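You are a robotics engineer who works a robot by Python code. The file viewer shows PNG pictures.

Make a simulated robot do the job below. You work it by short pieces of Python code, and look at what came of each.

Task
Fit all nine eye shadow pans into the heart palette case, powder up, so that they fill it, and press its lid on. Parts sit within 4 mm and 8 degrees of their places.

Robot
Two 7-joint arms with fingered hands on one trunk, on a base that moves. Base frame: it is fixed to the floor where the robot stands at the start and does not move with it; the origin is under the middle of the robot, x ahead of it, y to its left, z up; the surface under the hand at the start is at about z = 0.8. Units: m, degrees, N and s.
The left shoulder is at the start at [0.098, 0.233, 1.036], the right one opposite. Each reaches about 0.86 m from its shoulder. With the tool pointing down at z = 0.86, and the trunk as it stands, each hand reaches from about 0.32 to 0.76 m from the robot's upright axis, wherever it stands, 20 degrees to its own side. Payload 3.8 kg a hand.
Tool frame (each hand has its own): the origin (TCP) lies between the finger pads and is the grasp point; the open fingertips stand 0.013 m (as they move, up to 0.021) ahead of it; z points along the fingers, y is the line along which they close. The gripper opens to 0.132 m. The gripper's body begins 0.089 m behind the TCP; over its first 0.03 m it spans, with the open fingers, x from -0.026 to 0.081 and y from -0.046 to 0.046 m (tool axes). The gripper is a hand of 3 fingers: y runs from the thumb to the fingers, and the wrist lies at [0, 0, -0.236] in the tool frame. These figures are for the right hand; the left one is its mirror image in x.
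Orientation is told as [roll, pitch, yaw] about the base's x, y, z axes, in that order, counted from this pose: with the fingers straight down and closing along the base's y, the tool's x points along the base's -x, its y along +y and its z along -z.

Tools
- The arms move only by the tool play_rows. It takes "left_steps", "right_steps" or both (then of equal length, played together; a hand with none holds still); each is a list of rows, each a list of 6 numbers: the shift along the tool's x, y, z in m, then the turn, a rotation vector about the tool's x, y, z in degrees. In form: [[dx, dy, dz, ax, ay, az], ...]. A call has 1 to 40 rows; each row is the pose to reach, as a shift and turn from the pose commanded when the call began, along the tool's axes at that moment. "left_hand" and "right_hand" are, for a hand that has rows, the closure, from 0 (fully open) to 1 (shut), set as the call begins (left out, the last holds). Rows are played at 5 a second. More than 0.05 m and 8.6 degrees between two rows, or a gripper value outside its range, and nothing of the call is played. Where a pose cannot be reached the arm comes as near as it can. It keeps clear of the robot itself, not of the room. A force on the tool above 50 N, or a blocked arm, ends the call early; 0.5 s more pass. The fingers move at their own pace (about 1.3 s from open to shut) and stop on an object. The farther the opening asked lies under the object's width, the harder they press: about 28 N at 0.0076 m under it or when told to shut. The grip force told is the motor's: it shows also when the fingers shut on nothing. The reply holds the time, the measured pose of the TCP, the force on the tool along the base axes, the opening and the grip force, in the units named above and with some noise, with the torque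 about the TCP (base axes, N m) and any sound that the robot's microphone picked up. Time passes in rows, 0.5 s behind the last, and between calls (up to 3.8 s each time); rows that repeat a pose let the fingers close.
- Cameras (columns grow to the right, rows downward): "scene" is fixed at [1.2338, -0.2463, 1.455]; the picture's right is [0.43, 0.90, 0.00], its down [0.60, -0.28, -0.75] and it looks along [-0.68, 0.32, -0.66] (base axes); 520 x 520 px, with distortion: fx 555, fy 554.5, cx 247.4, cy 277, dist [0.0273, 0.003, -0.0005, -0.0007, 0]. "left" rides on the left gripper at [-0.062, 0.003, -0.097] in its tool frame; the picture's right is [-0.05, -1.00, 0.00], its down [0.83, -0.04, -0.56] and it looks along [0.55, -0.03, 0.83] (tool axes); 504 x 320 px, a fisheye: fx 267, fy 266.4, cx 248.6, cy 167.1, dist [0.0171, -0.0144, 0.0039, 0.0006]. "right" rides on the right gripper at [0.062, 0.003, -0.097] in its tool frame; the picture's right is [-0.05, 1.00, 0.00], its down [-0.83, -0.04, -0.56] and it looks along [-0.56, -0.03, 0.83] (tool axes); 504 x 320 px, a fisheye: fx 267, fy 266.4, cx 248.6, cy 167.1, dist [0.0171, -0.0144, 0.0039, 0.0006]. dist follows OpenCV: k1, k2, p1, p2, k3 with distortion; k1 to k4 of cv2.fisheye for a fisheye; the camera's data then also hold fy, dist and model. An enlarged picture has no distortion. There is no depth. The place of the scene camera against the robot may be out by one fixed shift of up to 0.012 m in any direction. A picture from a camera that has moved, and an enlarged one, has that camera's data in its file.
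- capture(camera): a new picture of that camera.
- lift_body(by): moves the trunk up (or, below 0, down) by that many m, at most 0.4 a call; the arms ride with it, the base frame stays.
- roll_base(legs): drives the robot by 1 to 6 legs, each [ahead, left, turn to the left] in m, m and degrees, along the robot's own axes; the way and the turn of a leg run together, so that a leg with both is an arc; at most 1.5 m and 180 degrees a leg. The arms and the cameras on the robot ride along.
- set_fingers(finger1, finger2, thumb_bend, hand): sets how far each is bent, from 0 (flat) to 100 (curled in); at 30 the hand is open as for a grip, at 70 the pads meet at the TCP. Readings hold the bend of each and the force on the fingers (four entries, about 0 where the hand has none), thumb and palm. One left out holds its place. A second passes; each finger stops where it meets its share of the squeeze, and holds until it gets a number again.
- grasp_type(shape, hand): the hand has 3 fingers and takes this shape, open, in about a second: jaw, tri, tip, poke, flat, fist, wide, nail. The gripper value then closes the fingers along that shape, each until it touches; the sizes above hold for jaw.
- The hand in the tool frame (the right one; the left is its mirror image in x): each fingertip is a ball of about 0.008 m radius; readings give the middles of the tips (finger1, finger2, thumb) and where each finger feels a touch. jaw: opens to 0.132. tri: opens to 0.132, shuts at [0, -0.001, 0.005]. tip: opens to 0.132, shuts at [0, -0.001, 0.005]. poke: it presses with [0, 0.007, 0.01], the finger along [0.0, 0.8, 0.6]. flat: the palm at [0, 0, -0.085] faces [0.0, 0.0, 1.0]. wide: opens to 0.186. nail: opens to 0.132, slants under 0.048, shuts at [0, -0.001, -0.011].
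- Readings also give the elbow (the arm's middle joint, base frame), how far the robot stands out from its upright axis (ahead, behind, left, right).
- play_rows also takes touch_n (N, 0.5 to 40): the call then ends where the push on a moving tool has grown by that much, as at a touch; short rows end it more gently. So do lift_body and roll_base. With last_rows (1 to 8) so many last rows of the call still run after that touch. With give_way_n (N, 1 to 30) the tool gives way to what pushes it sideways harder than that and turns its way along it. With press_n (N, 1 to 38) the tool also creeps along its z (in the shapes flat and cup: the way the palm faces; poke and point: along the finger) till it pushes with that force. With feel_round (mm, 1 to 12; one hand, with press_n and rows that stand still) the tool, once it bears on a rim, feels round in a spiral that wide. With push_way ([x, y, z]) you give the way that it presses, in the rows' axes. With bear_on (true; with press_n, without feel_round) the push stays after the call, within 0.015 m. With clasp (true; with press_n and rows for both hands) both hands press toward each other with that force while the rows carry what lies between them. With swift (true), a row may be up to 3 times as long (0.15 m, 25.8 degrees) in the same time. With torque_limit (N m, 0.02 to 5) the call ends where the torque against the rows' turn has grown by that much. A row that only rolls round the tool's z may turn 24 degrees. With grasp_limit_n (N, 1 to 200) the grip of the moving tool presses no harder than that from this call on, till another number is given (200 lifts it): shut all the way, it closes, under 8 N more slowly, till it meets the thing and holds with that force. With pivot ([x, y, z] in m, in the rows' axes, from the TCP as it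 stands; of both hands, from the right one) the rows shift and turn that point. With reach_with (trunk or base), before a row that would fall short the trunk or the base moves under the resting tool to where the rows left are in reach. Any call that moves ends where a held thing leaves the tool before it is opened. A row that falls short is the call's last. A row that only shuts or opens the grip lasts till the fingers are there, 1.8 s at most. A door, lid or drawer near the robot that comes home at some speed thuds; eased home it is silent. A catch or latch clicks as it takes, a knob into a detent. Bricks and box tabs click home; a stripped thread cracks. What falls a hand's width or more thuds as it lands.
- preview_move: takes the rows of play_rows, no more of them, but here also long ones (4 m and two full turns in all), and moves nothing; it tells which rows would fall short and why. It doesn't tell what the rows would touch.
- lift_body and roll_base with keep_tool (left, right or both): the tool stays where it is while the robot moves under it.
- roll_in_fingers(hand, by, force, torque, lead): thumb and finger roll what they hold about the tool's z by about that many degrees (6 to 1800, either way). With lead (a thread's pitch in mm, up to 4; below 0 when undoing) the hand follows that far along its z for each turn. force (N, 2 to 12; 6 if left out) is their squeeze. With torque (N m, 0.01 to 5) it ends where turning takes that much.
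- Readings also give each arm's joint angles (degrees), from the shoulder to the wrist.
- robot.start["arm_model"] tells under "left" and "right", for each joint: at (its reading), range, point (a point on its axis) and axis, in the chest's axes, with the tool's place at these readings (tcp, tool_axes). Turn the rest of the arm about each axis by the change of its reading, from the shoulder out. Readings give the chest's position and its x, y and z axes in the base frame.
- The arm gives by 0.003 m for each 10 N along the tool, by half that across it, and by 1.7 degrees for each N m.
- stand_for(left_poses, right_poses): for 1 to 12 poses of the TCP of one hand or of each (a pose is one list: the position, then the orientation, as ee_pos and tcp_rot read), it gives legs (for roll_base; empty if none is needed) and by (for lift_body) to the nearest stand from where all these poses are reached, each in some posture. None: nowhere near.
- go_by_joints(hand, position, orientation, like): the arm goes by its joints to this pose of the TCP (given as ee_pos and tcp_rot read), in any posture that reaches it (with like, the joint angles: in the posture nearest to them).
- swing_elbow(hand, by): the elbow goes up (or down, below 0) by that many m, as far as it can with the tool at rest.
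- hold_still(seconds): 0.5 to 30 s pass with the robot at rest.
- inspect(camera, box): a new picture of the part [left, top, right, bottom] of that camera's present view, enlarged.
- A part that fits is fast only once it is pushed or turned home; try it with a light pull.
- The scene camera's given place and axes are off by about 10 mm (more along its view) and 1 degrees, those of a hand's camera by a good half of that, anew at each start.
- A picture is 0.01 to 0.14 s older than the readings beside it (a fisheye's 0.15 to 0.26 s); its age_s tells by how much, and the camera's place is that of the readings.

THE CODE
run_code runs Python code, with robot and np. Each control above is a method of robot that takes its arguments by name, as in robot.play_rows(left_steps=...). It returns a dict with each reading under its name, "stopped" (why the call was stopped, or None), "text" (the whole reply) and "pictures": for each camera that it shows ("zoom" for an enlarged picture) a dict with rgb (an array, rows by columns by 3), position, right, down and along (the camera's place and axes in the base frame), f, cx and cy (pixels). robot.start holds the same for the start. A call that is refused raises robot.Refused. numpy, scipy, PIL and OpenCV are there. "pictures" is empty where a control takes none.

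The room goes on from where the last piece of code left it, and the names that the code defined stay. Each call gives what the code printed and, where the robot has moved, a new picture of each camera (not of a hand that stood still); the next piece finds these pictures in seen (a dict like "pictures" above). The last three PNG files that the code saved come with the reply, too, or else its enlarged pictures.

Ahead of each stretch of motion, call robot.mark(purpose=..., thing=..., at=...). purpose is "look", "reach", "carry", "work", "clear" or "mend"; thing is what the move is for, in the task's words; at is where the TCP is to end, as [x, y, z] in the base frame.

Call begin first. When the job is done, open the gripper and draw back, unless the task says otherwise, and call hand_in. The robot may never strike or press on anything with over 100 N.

Request:
begin()

```text
The code runs in /workdir/runs/start0.
t: 0.0
left_ee_pos: [0.5031, 0.1759, 1.0553]
left_tcp_rot: [0.0, 0.0, -0.1]
left_ft_force: [0.2, -0.8, 0.6]
left_wrist_torque: [0.01, 0.01, 0.0]
left_opening: 0.1316
left_gripper_force: 0.0
left_shape: jaw
left_bend: [30.0, 30.0, 30.0]
left_finger forces: [0.0, 0.0, 0.1, 0.1, 0.0, 0.0]
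left_fingertips: [[-0.0123, 0.0743, 0.0056], [0.0122, 0.0738, 0.005], [0.0001, -0.0744, 0.0038]]
left_joint angles: [135.0, 65.6, -63.0, 89.4, -68.7, 115.2, -28.8]
left_elbow: [0.3504, 0.396, 1.1568]
right_ee_pos: [0.3804, -0.218, 1.025]
right_tcp_rot: [0.0, 0.0, -0.1]
right_ft_force: [0.3, -0.2, 0.5]
right_wrist_torque: [0.02, 0.01, 0.03]
right_opening: 0.1321
right_gripper_force: 0.0
right_shape: jaw
right_bend: [30.0, 30.0, 30.0]
right_finger forces: [0.0, 0.0, 0.0, 0.1, 0.0, 0.1]
right_fingertips: [[0.0124, 0.0744, 0.005], [-0.0128, 0.074, 0.0048], [0.0, -0.0753, 0.0044]]
right_joint angles: [121.5, 80.6, -43.9, 119.3, 122.9, -115.2, -12.3]
right_elbow: [0.3018, -0.4699, 1.1212]
trunk travel left (down, up): [-0.325, 0.157]
robot x, y, heading: [-0.0003, 0.0006, -0.1]
stands out: [0.59, 0.283, 0.467, 0.541]
chest position: [0.052, -0.0002, 1.0261]
chest axes: [[0.8578, 0.0, -0.514], [0.0, 1.0, 0.0], [0.514, 0.0, 0.8578]]
at 0 s; pictures: scene, right, left
```

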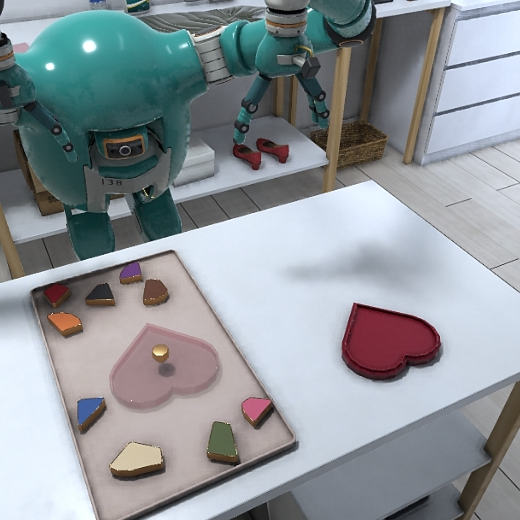

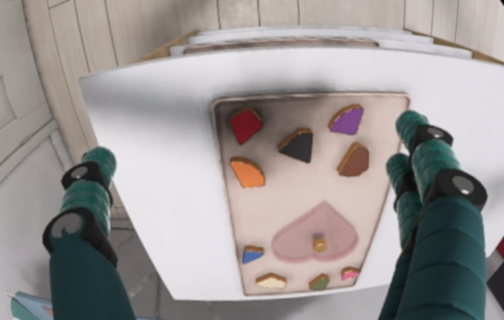

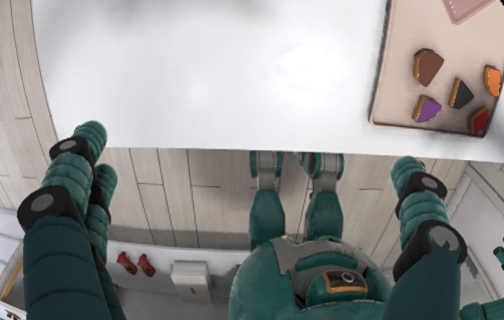

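```python
import numpy as np, cv2, json
from PIL import Image
s=robot.start
print(s.keys())
for k,v in s['pictures'].items():
    print(k,{a:(b if a!='rgb' else b.shape) for a,b in v.items()})
print(s['arm_model'])
z1=robot.inspect(camera='scene',box=[320,280,460,400])
z2=robot.inspect(camera='scene',box=[20,240,200,360])
z3=robot.inspect(camera='scene',box=[60,370,300,510])
for z in (z1,z2,z3):
    print({a:(b if a!='rgb' else b.shape) for a,b in z['pictures']['zoom'].items()})
print(z1['text'])
```

```text
dict_keys(['stopped', 'text', 't', 'left_ee_pos', 'left_tcp_rot', 'left_ft_force', 'left_wrist_torque', 'left_opening', 'left_gripper_force', 'left_shape', 'left_bend', 'left_finger forces', 'left_fingertips', 'left_joint angles', 'left_elbow', 'right_ee_pos', 'right_tcp_rot', 'right_ft_force', 'right_wrist_torque', 'right_opening', 'right_gripper_force', 'right_shape', 'right_bend', 'right_finger forces', 'right_fingertips', 'right_joint angles', 'right_elbow', 'trunk travel left (down, up)', 'robot x, y, heading', 'stands out', 'chest position', 'chest axes', 'pictures', 'arm_model'])
scene {'position': array([ 1.2338, -0.2463,  1.455 ]), 'right': array([0.4291, 0.9033, 0.    ]), 'down': array([ 0.5953, -0.2828, -0.7521]), 'along': array([-0.6793,  0.3227, -0.659 ]), 'f': 555.0, 'cx': 247.4, 'cy': 277.0, 'fy': 554.5, 'dist': array([ 0.0273,  0.003 , -0.0005, -0.0007,  0.    ]), 'model': 'radial', 'age_s': 0.073, 'rgb': (520, 520, 3)}
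right {'position': array([ 0.3189, -0.2163,  1.1233]), 'right': array([ 5.200e-02,  9.986e-01, -7.000e-04]), 'down': array([ 0.8304, -0.0429,  0.5554]), 'along': array([ 0.5547, -0.0294, -0.8316]), 'f': 267.0, 'cx': 248.6, 'cy': 167.1, 'fy': 266.4, 'dist': array([ 0.0171, -0.0144,  0.0039,  0.0006]), 'model': 'fisheye', 'age_s': 0.238, 'rgb': (320, 504, 3)}
left {'position': array([0.5651, 0.1799, 1.1531]), 'right': array([ 0.0529, -0.9986, -0.0012]), 'down': array([-0.831 , -0.0448,  0.5544]), 'along': array([-0.5538, -0.0283, -0.8322]), 'f': 267.0, 'cx': 248.6, 'cy': 167.1, 'fy': 266.4, 'dist': array([ 0.0171, -0.0144,  0.0039,  0.0006]), 'model': 'fisheye', 'age_s': 0.225, 'rgb': (320, 504, 3)}
{'left': {'at': [135.0, 65.59, -63.0, 89.36, -68.72, 115.16, -28.78], 'range': [[-66.0, 170.0], [-23.0, 147.0], [-147.0, 147.0], [2.0, 144.0], [-164.0, 164.0], [-115.0, 115.0], [-172.0, 172.0]], 'point': [[0.02, 0.1739, 0.0], [0.0344, 0.2326, 0.0333], [0.0798, 0.2883, 0.098], [0.1902, 0.3946, 0.2663], [0.2189, 0.3364, 0.3421], [0.2503, 0.1759, 0.4613], [0.2786, 0.1759, 0.4141]], 'axis': [[0.0, -0.9553, -0.2955], [-0.7071, -0.209, 0.6756], [-0.4695, -0.5757, -0.6695], [0.8701, -0.1727, -0.4617], [-0.1554, 0.7928, -0.5894], [0.7517, 0.482, 0.4502], [-0.5141, 0.0006, 0.8577]], 'slides': [False, False, False, False, False, False, False], 'tcp': [0.3718, 0.1758, 0.2586], 'tool_axes': [[-0.8577, -0.0006, -0.5141], [-0.0002, 1.0, -0.0008], [0.5141, -0.0006, -0.8577]]}, 'right': {'at': [121.52, 80.59, -43.93, 119.25, 122.95, -115.17, -12.29], 'range': [[-66.0, 170.0], [-23.0, 147.0], [-147.0, 147.0], [2.0, 144.0], [-164.0, 164.0], [-115.0, 115.0], [-172.0, 172.0]], 'point': [[0.02, -0.1739, 0.0], [0.0374, -0.2337, 0.0297], [0.0743, -0.3097, 0.0769], [0.165, -0.4699, 0.2107], [0.1719, -0.3976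, 0.2791], [0.1611, -0.2186, 0.3729], [0.1894, -0.2186, 0.3258]], 'axis': [[0.0, -0.9553, 0.2955], [0.5227, -0.2519, -0.8144], [0.3817, -0.7851, 0.4878], [-0.9117, -0.2327, 0.3387], [-0.0535, 0.8844, 0.4636], [0.8378, -0.2129, 0.5028], [0.5146, -0.0002, -0.8574]], 'slides': [False, False, False, False, False, False, False], 'tcp': [0.2827, -0.2187, 0.1703], 'tool_axes': [[-0.8574, 0.0001, -0.5146], [0.0002, 1.0, -0.0001], [0.5146, -0.0002, -0.8574]]}}
{'position': array([ 1.2338, -0.2463,  1.455 ]), 'right': array([0.4291, 0.9033, 0.    ]), 'down': array([ 0.5953, -0.2828, -0.7521]), 'along': array([-0.6793,  0.3227, -0.659 ]), 'f': 2070.2, 'cx': -270.6, 'cy': 25.0, 'age_s': 0.073, 'rgb': (520, 520, 3)}
{'position': array([ 1.2338, -0.2463,  1.455 ]), 'right': array([0.4291, 0.9033, 0.    ]), 'down': array([ 0.5953, -0.2828, -0.7521]), 'along': array([-0.6793,  0.3227, -0.659 ]), 'f': 1613.9, 'cx': 657.6, 'cy': 193.1, 'age_s': 0.073, 'rgb': (520, 520, 3)}
{'position': array([ 1.2338, -0.2463,  1.455 ]), 'right': array([0.4291, 0.9033, 0.    ]), 'down': array([ 0.5953, -0.2828, -0.7521]), 'along': array([-0.6793,  0.3227, -0.659 ]), 'f': 1206.8, 'cx': 405.6, 'cy': -81.1, 'age_s': 0.073, 'rgb': (520, 520, 3)}
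3.73 times; it has an f, cx and cy of its own
at 0 s; pictures: 002_zoom.png, 003_zoom.png, 004_zoom.png
```

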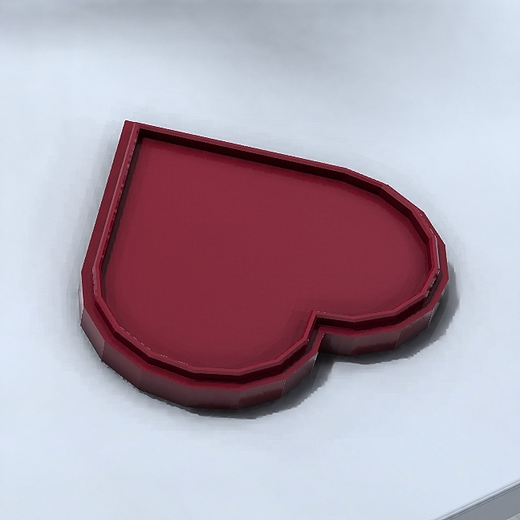

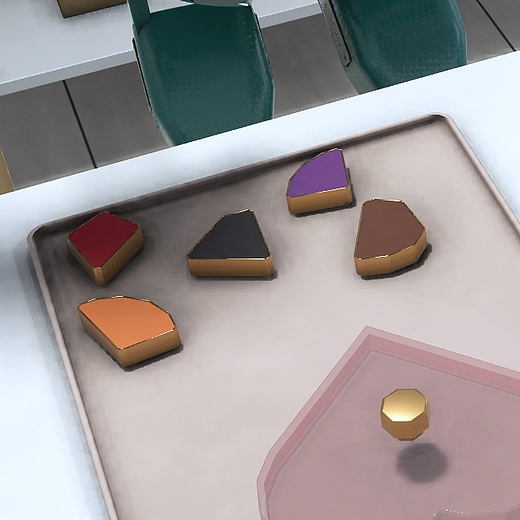

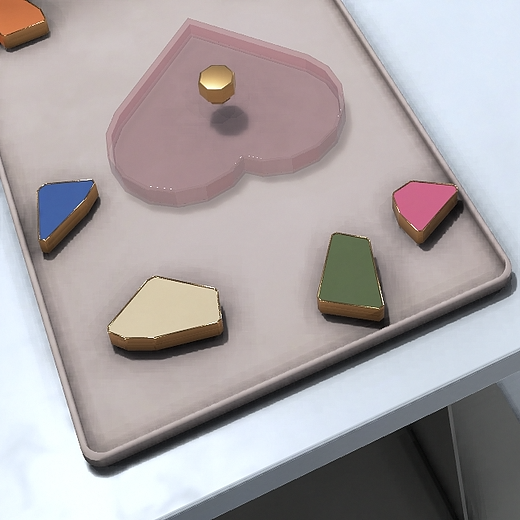

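```python
import os, pickle
print(os.getcwd(), os.listdir('.'))
def unproj(cam,uv):
    uv=np.atleast_2d(np.array(uv,float))
    f=cam['f']; fy=cam.get('fy',f)
    K=np.array([[f,0,cam['cx']],[0,fy,cam['cy']],[0,0,1.]])
    m=cam.get('model')
    if m=='fisheye':
        n=cv2.fisheye.undistortPoints(uv.reshape(-1,1,2),K,np.array(cam['dist'],float)).reshape(-1,2)
    elif m=='radial':
        n=cv2.undistortPoints(uv.reshape(-1,1,2),K,np.array(cam['dist'],float)).reshape(-1,2)
    else:
        n=np.c_[(uv[:,0]-cam['cx'])/f,(uv[:,1]-cam['cy'])/fy]
    d=n[:,:1]*np.array(cam['right'])+n[:,1:]*np.array(cam['down'])+np.array(cam['along'])
    return d
def onz(cam,uv,z):
    d=unproj(cam,uv); p=np.array(cam['position'])
    t=(z-p[2])/d[:,2]
    return p+d*t[:,None]
def proj(cam,P):
    P=np.atleast_2d(np.array(P,float))-np.array(cam['position'])
    R=np.array([cam['right'],cam['down'],cam['along']])
    Q=P@np.linalg.inv(R)
    f=cam['f']; fy=cam.get('fy',f)
    K=np.array([[f,0,cam['cx']],[0,fy,cam['cy']],[0,0,1.]])
    m=cam.get('model')
    if m=='fisheye':
        r=np.hypot(Q[:,0],Q[:,1]); th=np.arctan2(r,Q[:,2]); k=cam['dist']
        td=th*(1+k[0]*th**2+k[1]*th**4+k[2]*th**6+k[3]*th**8)
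        s=td/np.maximum(r,1e-12)
        return np.c_[f*Q[:,0]*s+cam['cx'],fy*Q[:,1]*s+cam['cy']]
    elif m=='radial':
        return cv2.projectPoints(Q.reshape(-1,1,3),np.zeros(3),np.zeros(3),K,np.array(cam['dist'],float))[0].reshape(-1,2)
    return np.c_[f*Q[:,0]/Q[:,2]+cam['cx'],fy*Q[:,1]/Q[:,2]+cam['cy']]
cent={'red':(57,294),'black':(101,294),'purple':(131,272),'brown':(155,291),'orange':(65,323),'blue':(91,412),'cream':(138,459),'green':(222,441),'pink':(257,411)}
Z={}
for k,(u,v) in cent.items():
    Z[k]=robot.inspect(camera='scene',box=[u-43,v-43,u+43,v+43])['pictures']['zoom']
    print(k,onz(s['pictures']['scene'],[(u,v)],0.81).round(4),Z[k]['f'])
ims=[Z[k]['rgb'] for k in cent]
M=np.vstack([np.hstack([im[90:430,90:430] for im in ims[i*3:i*3+3]]) for i in range(3)])
Image.fromarray(M).save('m.png')
print(onz(s['pictures']['scene'],[(390,340),(160,352)],0.81))
```

```text
/workdir/runs/start0 ['now.json', '.link', '.new', '.mark', '.shown', 'printed.txt', 'pics']
red [[ 0.4699 -0.2412  0.81  ]] 3362.6
black [[ 0.5018 -0.1741  0.81  ]] 3359.3
purple [[ 0.4679 -0.1117  0.81  ]] 3355.9
brown [[ 0.5339 -0.089   0.81  ]] 3355.9
orange [[ 0.5447 -0.2431  0.81  ]] 3359.3
blue [[ 0.7315 -0.2458  0.81  ]] 3366.0
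cream [[ 0.8284 -0.2085  0.81  ]] 3366.0
green [[ 0.8508 -0.1013  0.81  ]] 3362.6
pink [[ 0.8285 -0.039   0.81  ]] 3359.3
[[ 0.79908334  0.20634909  0.81      ]
 [ 0.66873975 -0.12550358  0.81      ]]
at 0 s; pictures: m.png
```

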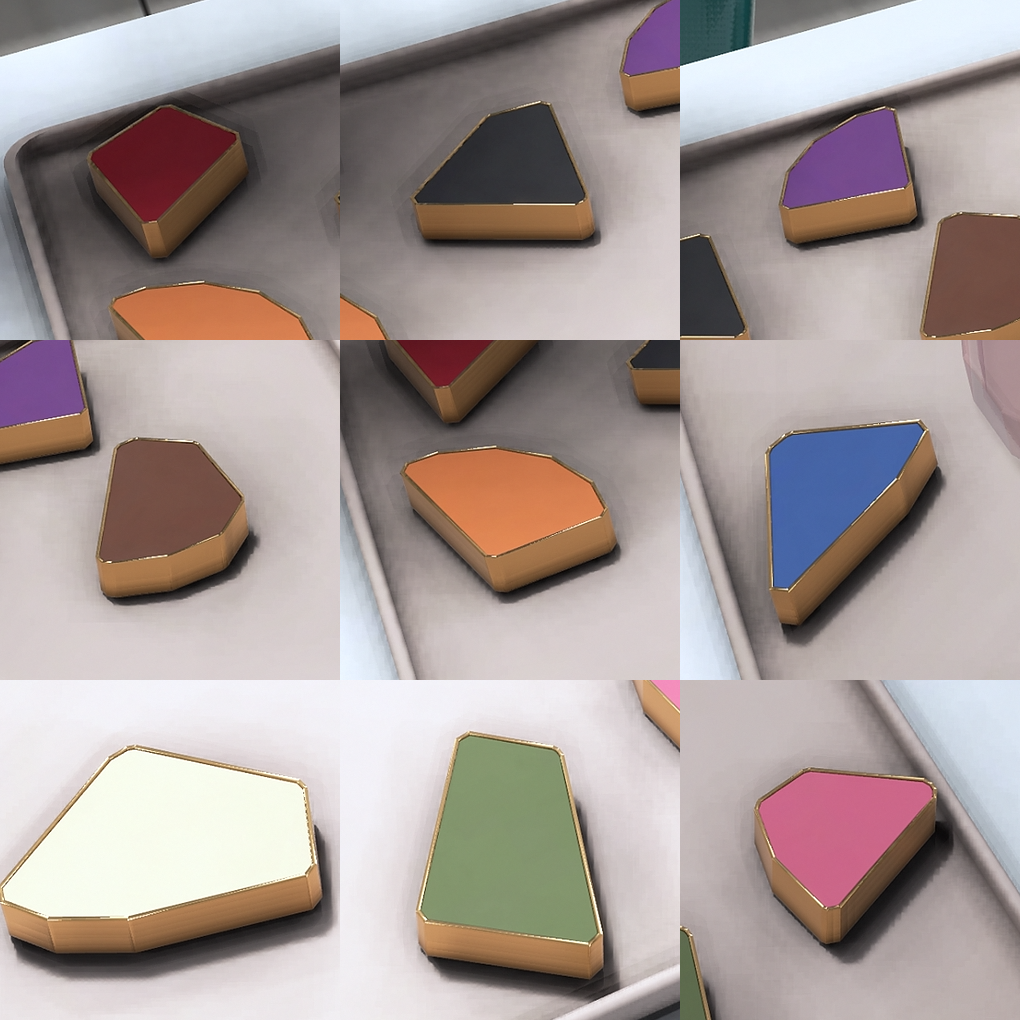

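```python
def ortho(cam,x0,x1,y0,y1,z,res=0.00025):
    # image: up = +x , left = +y
    xs=np.arange(x1,x0,-res); ys=np.arange(y1,y0,-res)
    X,Y=np.meshgrid(xs,ys,indexing='ij')
    uv=proj(cam,np.c_[X.ravel(),Y.ravel(),np.full(X.size,z)]).reshape(X.shape+(2,)).astype(np.float32)
    return cv2.remap(np.ascontiguousarray(cam['rgb']),uv[...,0],uv[...,1],cv2.INTER_CUBIC)
rows=[]
for k,(u,v) in cent.items():
    c=onz(s['pictures']['scene'],[(u,v)],0.816)[0]
    rows.append(ortho(Z[k],c[0]-.045,c[0]+.045,c[1]-.045,c[1]+.045,0.816,0.00028)[:320,:320])
M=np.vstack([np.hstack(rows[i*3:i*3+3]) for i in range(3)])
Image.fromarray(M).save('m.png')
ZC=robot.inspect(camera='scene',box=[335,285,445,395])['pictures']['zoom']
Image.fromarray(ortho(ZC,0.69,0.89,0.10,0.31,0.815,0.00025)).save('c.png')
ZR=robot.inspect(camera='right',box=[200,80,420,300])['pictures']['zoom']
Image.fromarray(ZR['rgb']).save('r.png')
print({a:(b if a!='rgb' else b.shape) for a,b in ZR.items()})
```

```text
{'position': array([ 0.3189, -0.2163,  1.1233]), 'right': array([ 5.200e-02,  9.986e-01, -7.000e-04]), 'down': array([ 0.8304, -0.0429,  0.5554]), 'along': array([ 0.5547, -0.0294, -0.8316]), 'f': 486.0, 'cx': 99.8, 'cy': 191.8, 'age_s': 0.238, 'rgb': (504, 504, 3)}
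at 0 s; pictures: m.png, c.png, r.png
```

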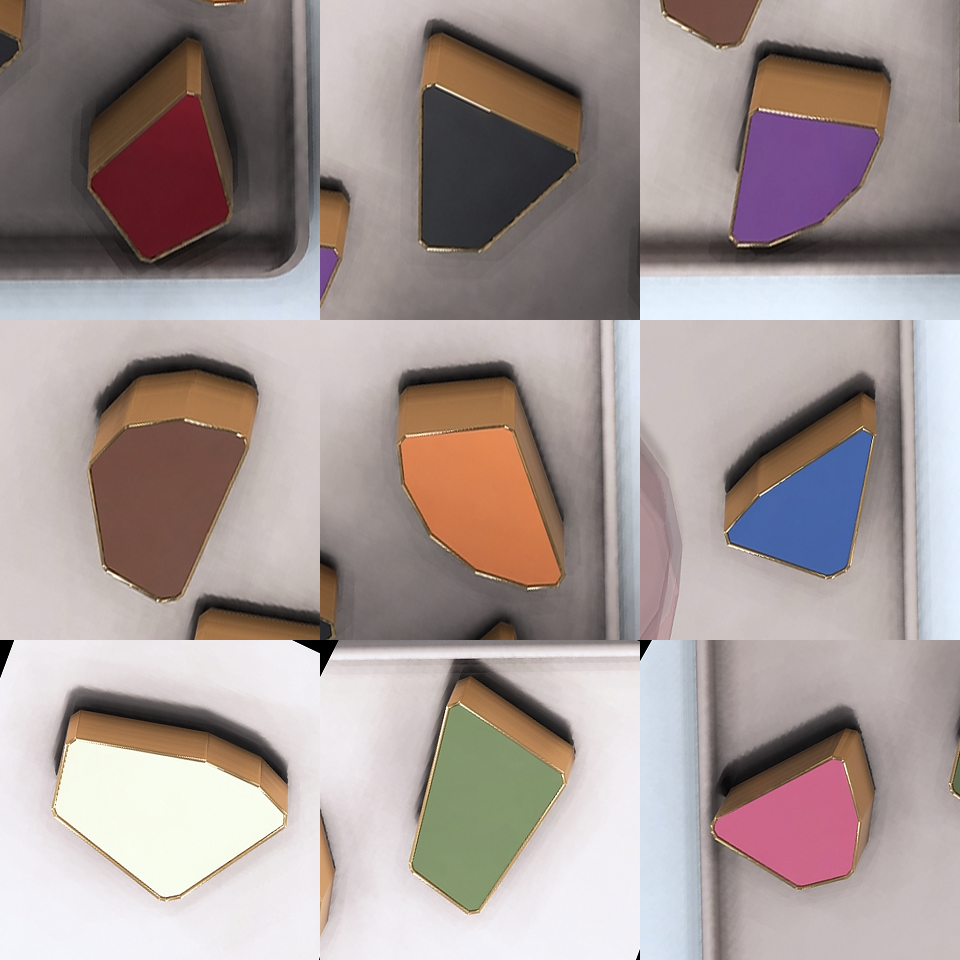

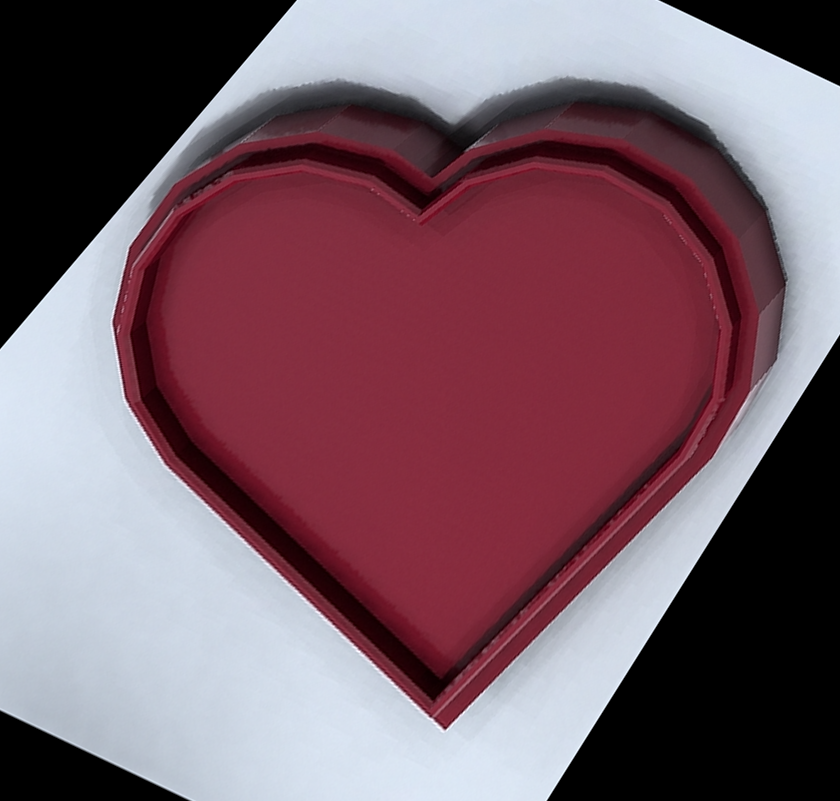

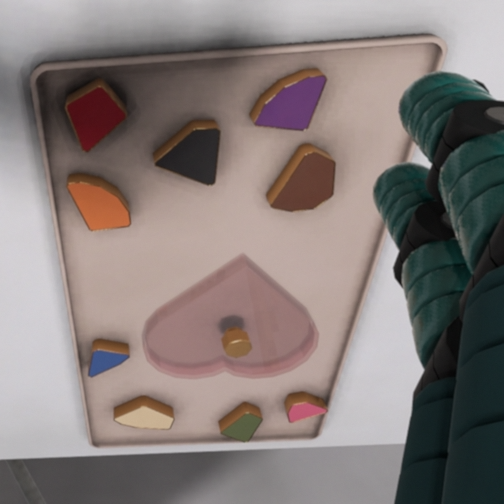

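```python
from scipy import ndimage as ndi
def seg(cam,uv,thr=16):
    im=cam['rgb'].astype(np.float32)
    lab=cv2.cvtColor(cv2.GaussianBlur(im,(0,0),0.7)/255,cv2.COLOR_RGB2Lab)
    u,v=int(uv[0]),int(uv[1])
    c=np.median(lab[v-8:v+9,u-8:u+9].reshape(-1,3),0)
    d=np.sqrt((((lab-c)*np.array([0.6,1,1]))**2).sum(-1))
    m=ndi.binary_opening(d<thr,iterations=2)
    L,n=ndi.label(m); m=ndi.binary_fill_holes(L==L[v,u])
    return m
PP={}
rows=[]
zt=0.816
for k,(u,v) in cent.items():
    c=onz(s['pictures']['scene'],[(u,v)],zt)[0]
    uv=proj(Z[k],c)[0]
    m=seg(Z[k],uv,{'cream':7,'black':8,'brown':9,'orange':11}.get(k,12))
    cn=max(cv2.findContours(m.astype(np.uint8),cv2.RETR_EXTERNAL,cv2.CHAIN_APPROX_NONE)[0],key=len)[:,0,:]
    W=onz(Z[k],cn,zt)[:,:2]
    h=cv2.convexHull((W*1000).astype(np.float32))
    ap=cv2.approxPolyDP(h,0.35,True)[:,0,:]
    PP[k]=ap/1000.
    res=0.00028
    o=ortho(Z[k],c[0]-.045,c[0]+.045,c[1]-.045,c[1]+.045,zt,res)[:320,:320].copy()
    px=np.c_[(c[1]+.045-PP[k][:,1])/res,(c[0]+.045-PP[k][:,0])/res]
    cv2.polylines(o,[np.round(px*16).astype(np.int32)],True,(0,255,255),1,cv2.LINE_AA,4)
    rows.append(o)
    e=np.roll(ap,-1,0)-ap
    print(k,cv2.contourArea(ap),[(round(float(np.hypot(*x)),1),int(np.degrees(np.arctan2(x[1],x[0])))) for x in e])
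M=np.vstack([np.hstack(rows[i*3:i*3+3]) for i in range(3)])
Image.fromarray(M).save('m.png')
```

```text
red 1014.7287077326328 [(20.7, -62), (4.0, -47), (3.5, 8), (30.2, 15), (3.2, 78), (35.3, 131), (1.3, 168), (2.7, -153), (21.5, -143), (3.0, -107)]
black 1214.4439162567724 [(3.0, -123), (11.6, -93), (2.1, -79), (34.8, -48), (2.8, 3), (43.1, 64), (2.7, 111), (3.3, 169), (34.2, 179), (4.0, -174)]
purple 970.7471538786776 [(1.6, -132), (8.3, -88), (14.9, -67), (15.0, -46), (11.9, -23), (2.5, 4), (1.0, 39), (11.7, 79), (20.8, 81), (1.5, 127), (2.2, 162), (29.9, 170), (2.0, -160)]
brown 1477.9441429917933 [(14.6, -120), (4.2, -90), (2.8, -63), (45.0, -23), (2.1, 14), (5.0, 60), (13.5, 76), (15.2, 98), (2.4, 124), (10.4, 137), (2.5, 147), (27.1, -171), (3.0, -140)]
orange 1245.9365689628758 [(1.5, -20), (41.3, 18), (2.7, 57), (27.3, 95), (0.8, 128), (2.2, 153), (9.5, -173), (16.4, -151), (14.9, -128), (2.7, -115), (13.1, -107), (7.0, -86), (1.8, -57)]
blue 834.4861550410278 [(27.5, -109), (2.1, -91), (4.0, -64), (1.1, -35), (35.8, -11), (0.8, 21), (2.5, 58), (34.3, 122), (12.4, 137), (2.6, -174)]
cream 1707.3267657109536 [(2.4, -9), (1.0, 22), (9.1, 41), (16.9, 64), (36.1, 79), (3.0, 122), (17.2, 166), (3.2, -152), (35.4, -128), (1.7, -107), (4.6, -76), (33.8, -55)]
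green 1382.335269271396 [(1.4, -50), (37.5, -34), (4.1, -28), (2.6, 18), (34.2, 55), (2.6, 109), (44.4, 166), (2.2, -159), (18.1, -127), (2.9, -88)]
pink 859.169242569129 [(1.8, -143), (25.5, -121), (1.7, -96), (12.8, -74), (1.7, -40), (13.1, -7), (16.7, 14), (1.8, 56), (1.4, 85), (32.7, 117), (3.6, 122), (1.4, 152), (1.6, -173)]
at 0 s; pictures: m.png
```

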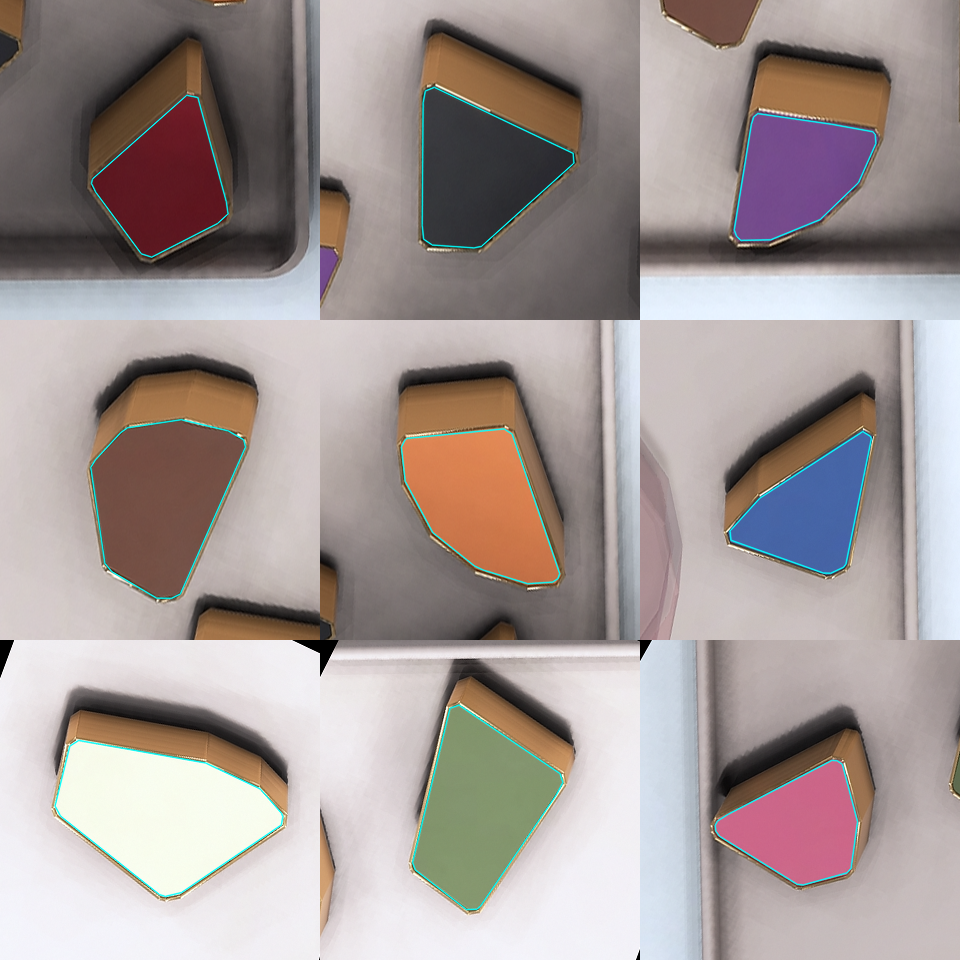

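```python
boxes=[[335,292,400,357],[385,300,450,365],[335,330,400,395],[380,330,445,395]]
ZCs=[robot.inspect(camera='scene',box=b)['pictures']['zoom'] for b in boxes]
def gam(im,g=0.6): return (255*(im/255.)**g).astype(np.uint8)
M=np.vstack([np.hstack([gam(ZCs[0]['rgb']),gam(ZCs[1]['rgb'])]),np.hstack([gam(ZCs[2]['rgb']),gam(ZCs[3]['rgb'])])])
Image.fromarray(M).save('m.png')
o=ortho(ZC,0.70,0.88,0.11,0.29,0.816,0.00018)
Image.fromarray(gam(o)).save('c.png')
```

```text
at 0 s; pictures: m.png, c.png
```

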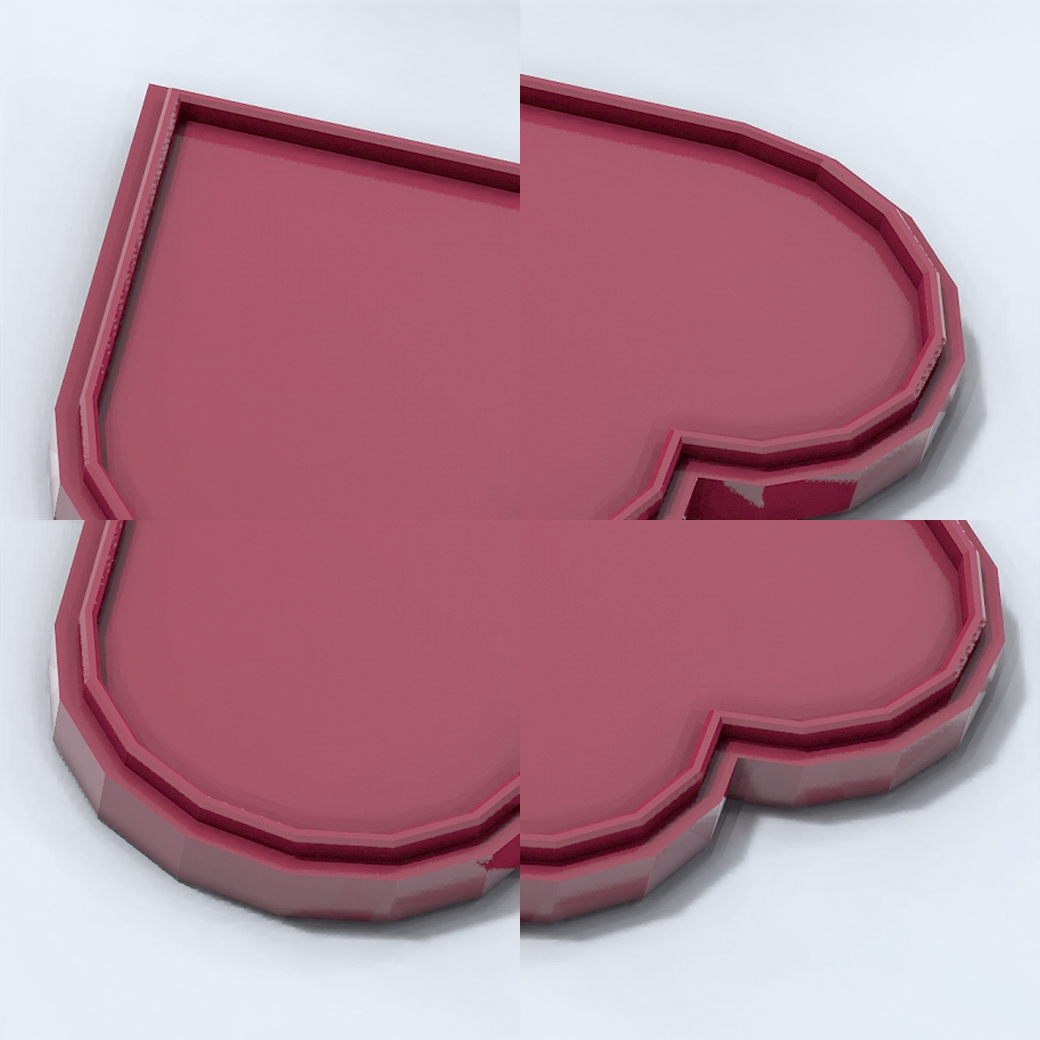

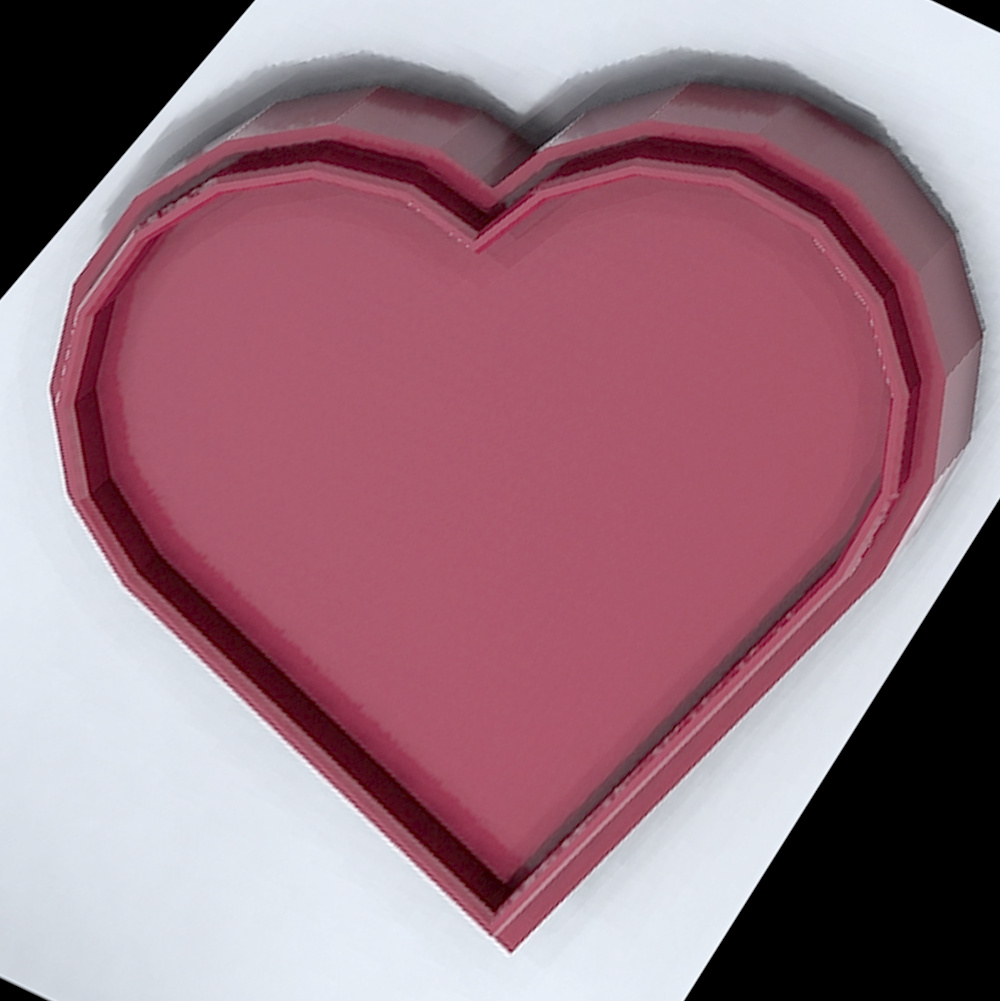

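```python
from scipy.signal import fftconvolve
import time
hp=np.array([(494,911),(143,573),(90,497),(76,400),(92,315),(143,245),(222,197),(314,180),(405,200),(477,253),(548,197),(637,176),(728,190),(810,235),(868,310),(891,398),(880,490),(833,570)],float)
H0=np.c_[0.88-hp[:,1]*0.00018,0.29-hp[:,0]*0.00018]
hc=(H0[0]+H0[9])/2
print(hc, np.degrees(np.arctan2(*(H0[9]-H0[0])[::-1])))
def cen(P):
    m=cv2.moments((P*1000).astype(np.float32)); return np.array([m['m10'],m['m01']])/m['m00']/1000
def rot(a):
    a=np.radians(a); return np.array([[np.cos(a),-np.sin(a)],[np.sin(a),np.cos(a)]])
def sdf_convex(P,Q):
    # P ccw
    e=np.roll(P,-1,0)-P; n=np.c_[e[:,1],-e[:,0]]/np.hypot(*e.T)[:,None]
    return (Q@n.T-(P*n).sum(1)).max(-1)
def ccw(P):
    a=(P[:,0]*np.roll(P[:,1],-1)-P[:,1]*np.roll(P[:,0],-1)).sum()
    return P if a>0 else P[::-1]
names=list(cent)
C0={k:cen(PP[k]) for k in names}
L0={k:ccw((PP[k]-C0[k])*1000) for k in names}
Hl=ccw((H0-hc)*1000)
N=180; g=np.arange(N)-N//2
GX,GY=np.meshgrid(g,g,indexing='ij')
Hs=np.array([[cv2.pointPolygonTest(Hl.astype(np.float32),(float(x),float(y)),True) for y in g] for x in g])
occ0=np.clip(0.5-Hs,0,1)
gk=np.arange(-45,46); KX,KY=np.meshgrid(gk,gk,indexing='ij'); KQ=np.stack([KX,KY],-1).astype(float)
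angs=np.arange(0,360,3)
ker={};body={}
for k in names:
    ker[k]=[];body[k]=[]
    for a in angs:
        d=sdf_convex(L0[k]@rot(a).T,KQ)
        inner=np.clip(0.5-(d-0.8),0,1); ring=np.clip(0.5-(d-4.0),0,1)-np.clip(0.5-(d-1.9),0,1)
        ker[k].append((ring-2.5*inner).astype(np.float32)); body[k].append(np.clip(0.5-(d-1.9),0,1))
def cands(occ,k,top=3):
    out=[]
    o=occ.astype(np.float32)
    for i,a in enumerate(angs):
        r=cv2.filter2D(o,-1,ker[k][i],borderType=cv2.BORDER_REPLICATE)
        j=np.unravel_index(r.argmax(),r.shape); out.append((float(r[j]),i,j))
    out.sort(reverse=True); res=[]
    for c in out:
        if all(min(abs(c[1]-d[1]),120-abs(c[1]-d[1]))>3 or np.hypot(c[2][0]-d[2][0],c[2][1]-d[2][1])>8 for d in res): res.append(c)
        if len(res)>=top: break
    return res
def put(occ,k,i,j):
    b=np.zeros((N+90,N+90)); b[j[0]:j[0]+91,j[1]:j[1]+91]=body[k][i]
    return np.clip(occ+b[45:45+N,45:45+N],0,1)
t=time.time()
for k in names: print(k,[(round(c[0]),int(angs[c[1]]),int(c[2][0]-90),int(c[2][1]-90)) for c in cands(occ0,k,5)])
print(time.time()-t)
```

```text
[0.77524 0.20261] 1.4799568689847231
red [(144, 96, -35, 1), (118, 300, -35, -3), (112, 15, -33, -2), (107, 183, -32, -7), (104, 210, -32, 3)]
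black [(132, 48, -31, 3), (123, 162, -30, 4), (120, 249, -30, -6), (114, 135, -30, -6), (107, 3, -30, -6)]
purple [(151, 144, -36, -1), (126, 192, 48, 52), (124, 213, 40, 57), (123, 84, 44, -54), (122, 63, 35, -57)]
brown [(151, 339, -29, -8), (142, 249, -29, 5), (120, 126, -30, -3), (103, 42, 40, 49), (100, 66, 34, 51)]
orange [(155, 144, 34, -56), (154, 168, 44, -52), (153, 249, 53, 43), (151, 300, 38, 56), (151, 231, 55, 35)]
blue [(137, 330, -38, -3), (114, 195, 8, -50), (112, 102, -34, 7), (109, 189, -32, -12), (104, 96, 5, 47)]
cream [(141, 147, -26, 8), (140, 144, 10, 45), (118, 282, -23, 3), (117, 354, -26, 5), (117, 84, -23, -10)]
green [(179, 261, -32, 2), (143, 348, -29, -8), (131, 60, -28, 8), (126, 150, -29, -9), (105, 171, -27, 0)]
pink [(116, 198, -36, -5), (108, 108, -34, 5), (93, 300, -35, -1), (92, 102, 12, 51), (91, 348, -35, 1)]
4.420351266860962
at 0 s; pictures: none, as the robot has not moved
```

```python
from concurrent.futures import ThreadPoolExecutor
print(os.cpu_count())
# coarse speed-up through precomputed FFTs
from scipy import fft as sf
NF=216
KF={k:sf.rfft2(np.array([np.roll(np.pad(x[::-1,::-1],((0,NF-91),(0,NF-91))),(-45,-45),(0,1)) for x in ker[k]]).astype(np.float32)) for k in names}
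def cands2(OF,k,top=2):
    r=sf.irfft2(KF[k]*OF,s=(NF,NF),workers=-1)[:,20:160,10:170]
    f=r.reshape(len(angs),-1); am=f.argmax(1); sc=f[np.arange(len(angs)),am]
    res=[]
    for i in np.argsort(-sc):
        j=(am[i]//160+20,am[i]%160+10); c=(float(sc[i]),int(i),j)
        if all(min(abs(c[1]-d[1]),120-abs(c[1]-d[1]))>3 or np.hypot(c[2][0]-d[2][0],c[2][1]-d[2][1])>8 for d in res): res.append(c)
        if len(res)>=top: break
    return res
t=time.time()
beam=[(0,occ0,{})]
for step in range(9):
    nb=[]
    for sc,occ,pl in beam:
        OF=sf.rfft2(np.pad(occ,((0,NF-N),(0,NF-N)),constant_values=1).astype(np.float32))
        for k in names:
            if k in pl: continue
            for c in cands2(OF,k,3):
                nb.append((sc+c[0],occ,pl,k,c))
    nb.sort(key=lambda x:-x[0]); beam=[]
    for sc,occ,pl,k,c in nb:
        p=dict(pl); p[k]=(int(angs[c[1]]),int(c[2][0]-90),int(c[2][1]-90))
        if any(set(q)==set(p) and all(np.hypot(q[n][1]-p[n][1],q[n][2]-p[n][2])<5 and abs((q[n][0]-p[n][0]+180)%360-180)<12 for n in p) for _,_,q in beam): continue
        beam.append((sc,put(occ,k,c[1],c[2]),p))
        if len(beam)>=20: break
    print(step,round(beam[0][0]),round(beam[1][0]),round(time.time()-t))
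    if time.time()-t>100: break
col={'red':(160,20,40),'black':(50,50,50),'purple':(130,60,160),'brown':(120,80,70),'orange':(230,130,70),'blue':(60,100,190),'cream':(240,230,190),'green':(110,140,90),'pink':(220,100,150)}
def draw(pl,S=3.0,size=520):
    im=np.full((size,size,3),255,np.uint8)
    f=lambda P:np.round(np.c_[size/2-P[:,1]*S,size/2-(P[:,0]-8)*S]*16).astype(np.int32)
    cv2.polylines(im,[f(Hl)],True,(0,0,0),1,cv2.LINE_AA,4)
    for k,(a,x,y) in pl.items():
        cv2.fillPoly(im,[f(L0[k]@rot(a).T+[x,y])],col[k],cv2.LINE_AA,4)
    return im
Image.fromarray(np.vstack([np.hstack([draw(b[2]) for b in beam[:2]]),np.hstack([draw(b[2]) for b in beam[2:4]])])).save('m.png')
for b in beam[:4]: print(round(b[0]),b[2])
```

```text
2
0 179 155 1
1 361 347 21
2 560 540 36
3 730 715 47
4 901 889 57
5 1087 1083 63
6 1288 1282 68
7 1488 1488 71
8 1697 1620 73
1697 {'green': (261, -32, 2), 'orange': (168, 44, -52), 'blue': (192, 6, -49), 'brown': (30, 45, -18), 'black': (183, -4, -18), 'red': (183, 17, 9), 'cream': (147, 8, 44), 'pink': (66, 52, 21), 'purple': (192, 48, 52)}
1620 {'green': (261, -32, 2), 'orange': (168, 44, -52), 'blue': (192, 6, -49), 'brown': (30, 45, -18), 'black': (183, -4, -18), 'red': (183, 17, 9), 'cream': (147, 8, 44), 'purple': (192, 48, 52), 'pink': (54, 51, 21)}
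1599 {'green': (261, -32, 2), 'orange': (168, 44, -52), 'blue': (192, 6, -49), 'brown': (30, 45, -18), 'black': (183, -4, -18), 'red': (183, 17, 9), 'cream': (147, 8, 44), 'purple': (192, 48, 52), 'pink': (78, 52, 21)}
1566 {'green': (261, -32, 2), 'orange': (168, 44, -52), 'blue': (192, 6, -49), 'cream': (147, 8, 43), 'brown': (30, 45, -18), 'black': (183, -4, -18), 'pink': (81, 16, 10), 'purple': (192, 48, 52), 'red': (54, 52, 20)}
at 0 s; pictures: m.png
```

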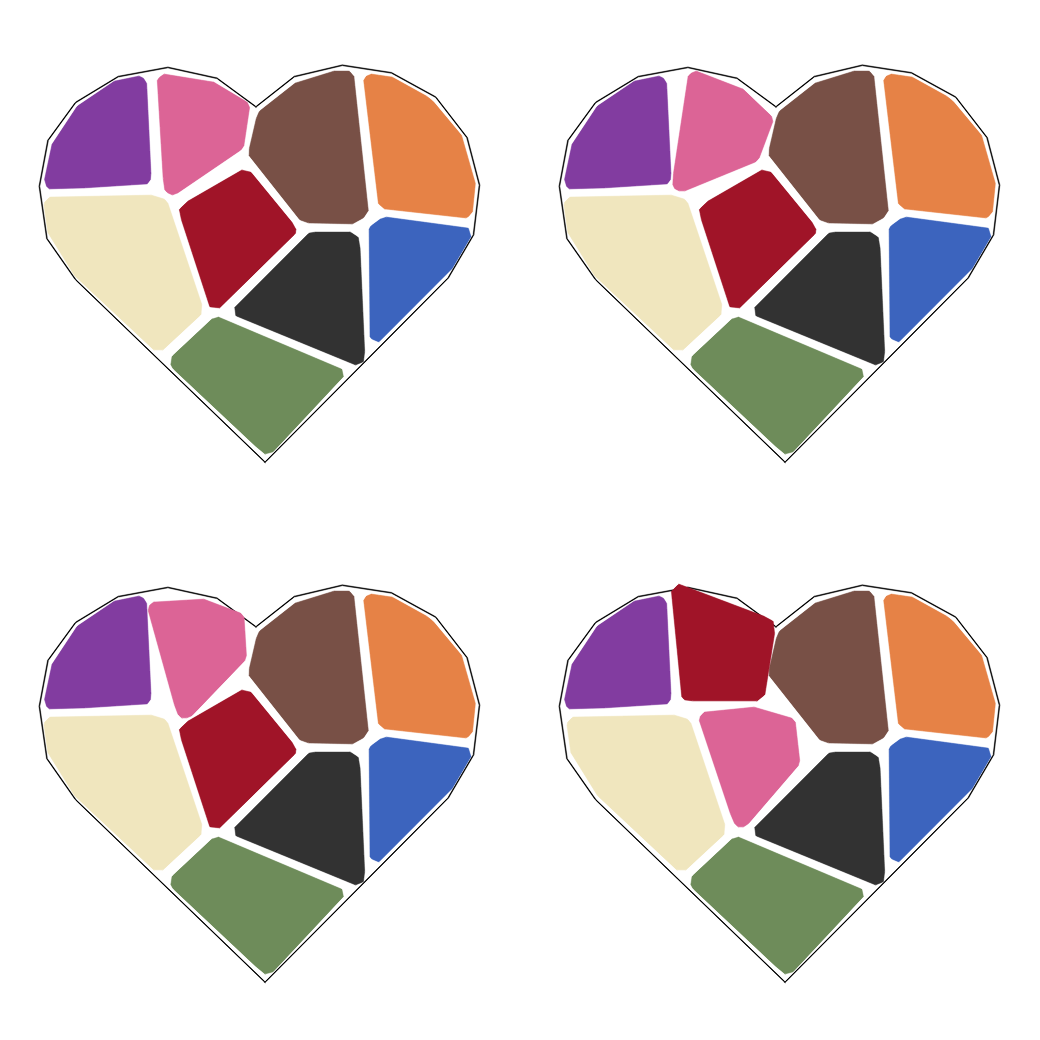

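```python
sol=beam[0][2]
a=robot.inspect(camera='scene',box=[220,60,340,180])['pictures']['zoom']
b=robot.inspect(camera='scene',box=[100,305,230,425])['pictures']['zoom']; ZL=b
c=robot.inspect(camera='scene',box=[10,40,250,280])['pictures']['zoom']
d=robot.inspect(camera='scene',box=[280,280,520,520])['pictures']['zoom']
Image.fromarray(np.vstack([np.hstack([a['rgb'],b['rgb']]),np.hstack([c['rgb'],d['rgb']])])).save('m.png')
a=robot.inspect(camera='right',box=[50,125,150,225])['pictures']['zoom']
b=robot.inspect(camera='right',box=[370,100,480,210])['pictures']['zoom']
c=robot.inspect(camera='left',box=[200,110,400,310])['pictures']['zoom']
d=robot.inspect(camera='right',box=[150,0,450,130])['pictures']['zoom']
print([x['rgb'].shape for x in (a,b,c,d)])
rs=lambda x:cv2.resize(x['rgb'],(504,504))
Image.fromarray(np.vstack([np.hstack([rs(a),rs(b)]),np.hstack([rs(c),rs(d)])])).save('c.png')
sc=s['pictures']['scene']
print('table edge',onz(sc,[(0,283),(371,180),(520,297),(520,375),(230,515)],0.80))
print('left cam edge',onz(s['pictures']['left'],[(150,148),(300,151),(450,158)],0.80))
print('right cam edge',onz(s['pictures']['right'],[(82,78),(200,55),(300,52),(450,65)],0.80))
print('feet',onz(s['pictures']['left'],[(267,153),(325,153),(267,175)],0.05))
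```

```text
[(504, 504, 3), (504, 504, 3), (504, 504, 3), (504, 504, 3)]
table edge [[ 0.38662846 -0.325304    0.8       ]
 [ 0.38012091  0.46470973  0.8       ]
 [ 0.80578374  0.47328898  0.8       ]
 [ 0.93138353  0.34475554  0.8       ]
 [ 0.94098254 -0.13018586  0.8       ]]
left cam edge [[ 0.35816143  0.32599904  0.8       ]
 [ 0.36433522  0.09010891  0.8       ]
 [ 0.37162337 -0.21456197  0.8       ]]
right cam edge [[ 0.37490332 -0.44935134  0.8       ]
 [ 0.36958944 -0.27755369  0.8       ]
 [ 0.37189313 -0.15765095  0.8       ]
 [ 0.3729865   0.07028137  0.8       ]]
feet [[-0.08272881  0.05840698  0.05      ]
 [-0.06532174 -0.22867194  0.05      ]
 [-0.212162    0.04661733  0.05      ]]
at 0 s; pictures: m.png, c.png
```

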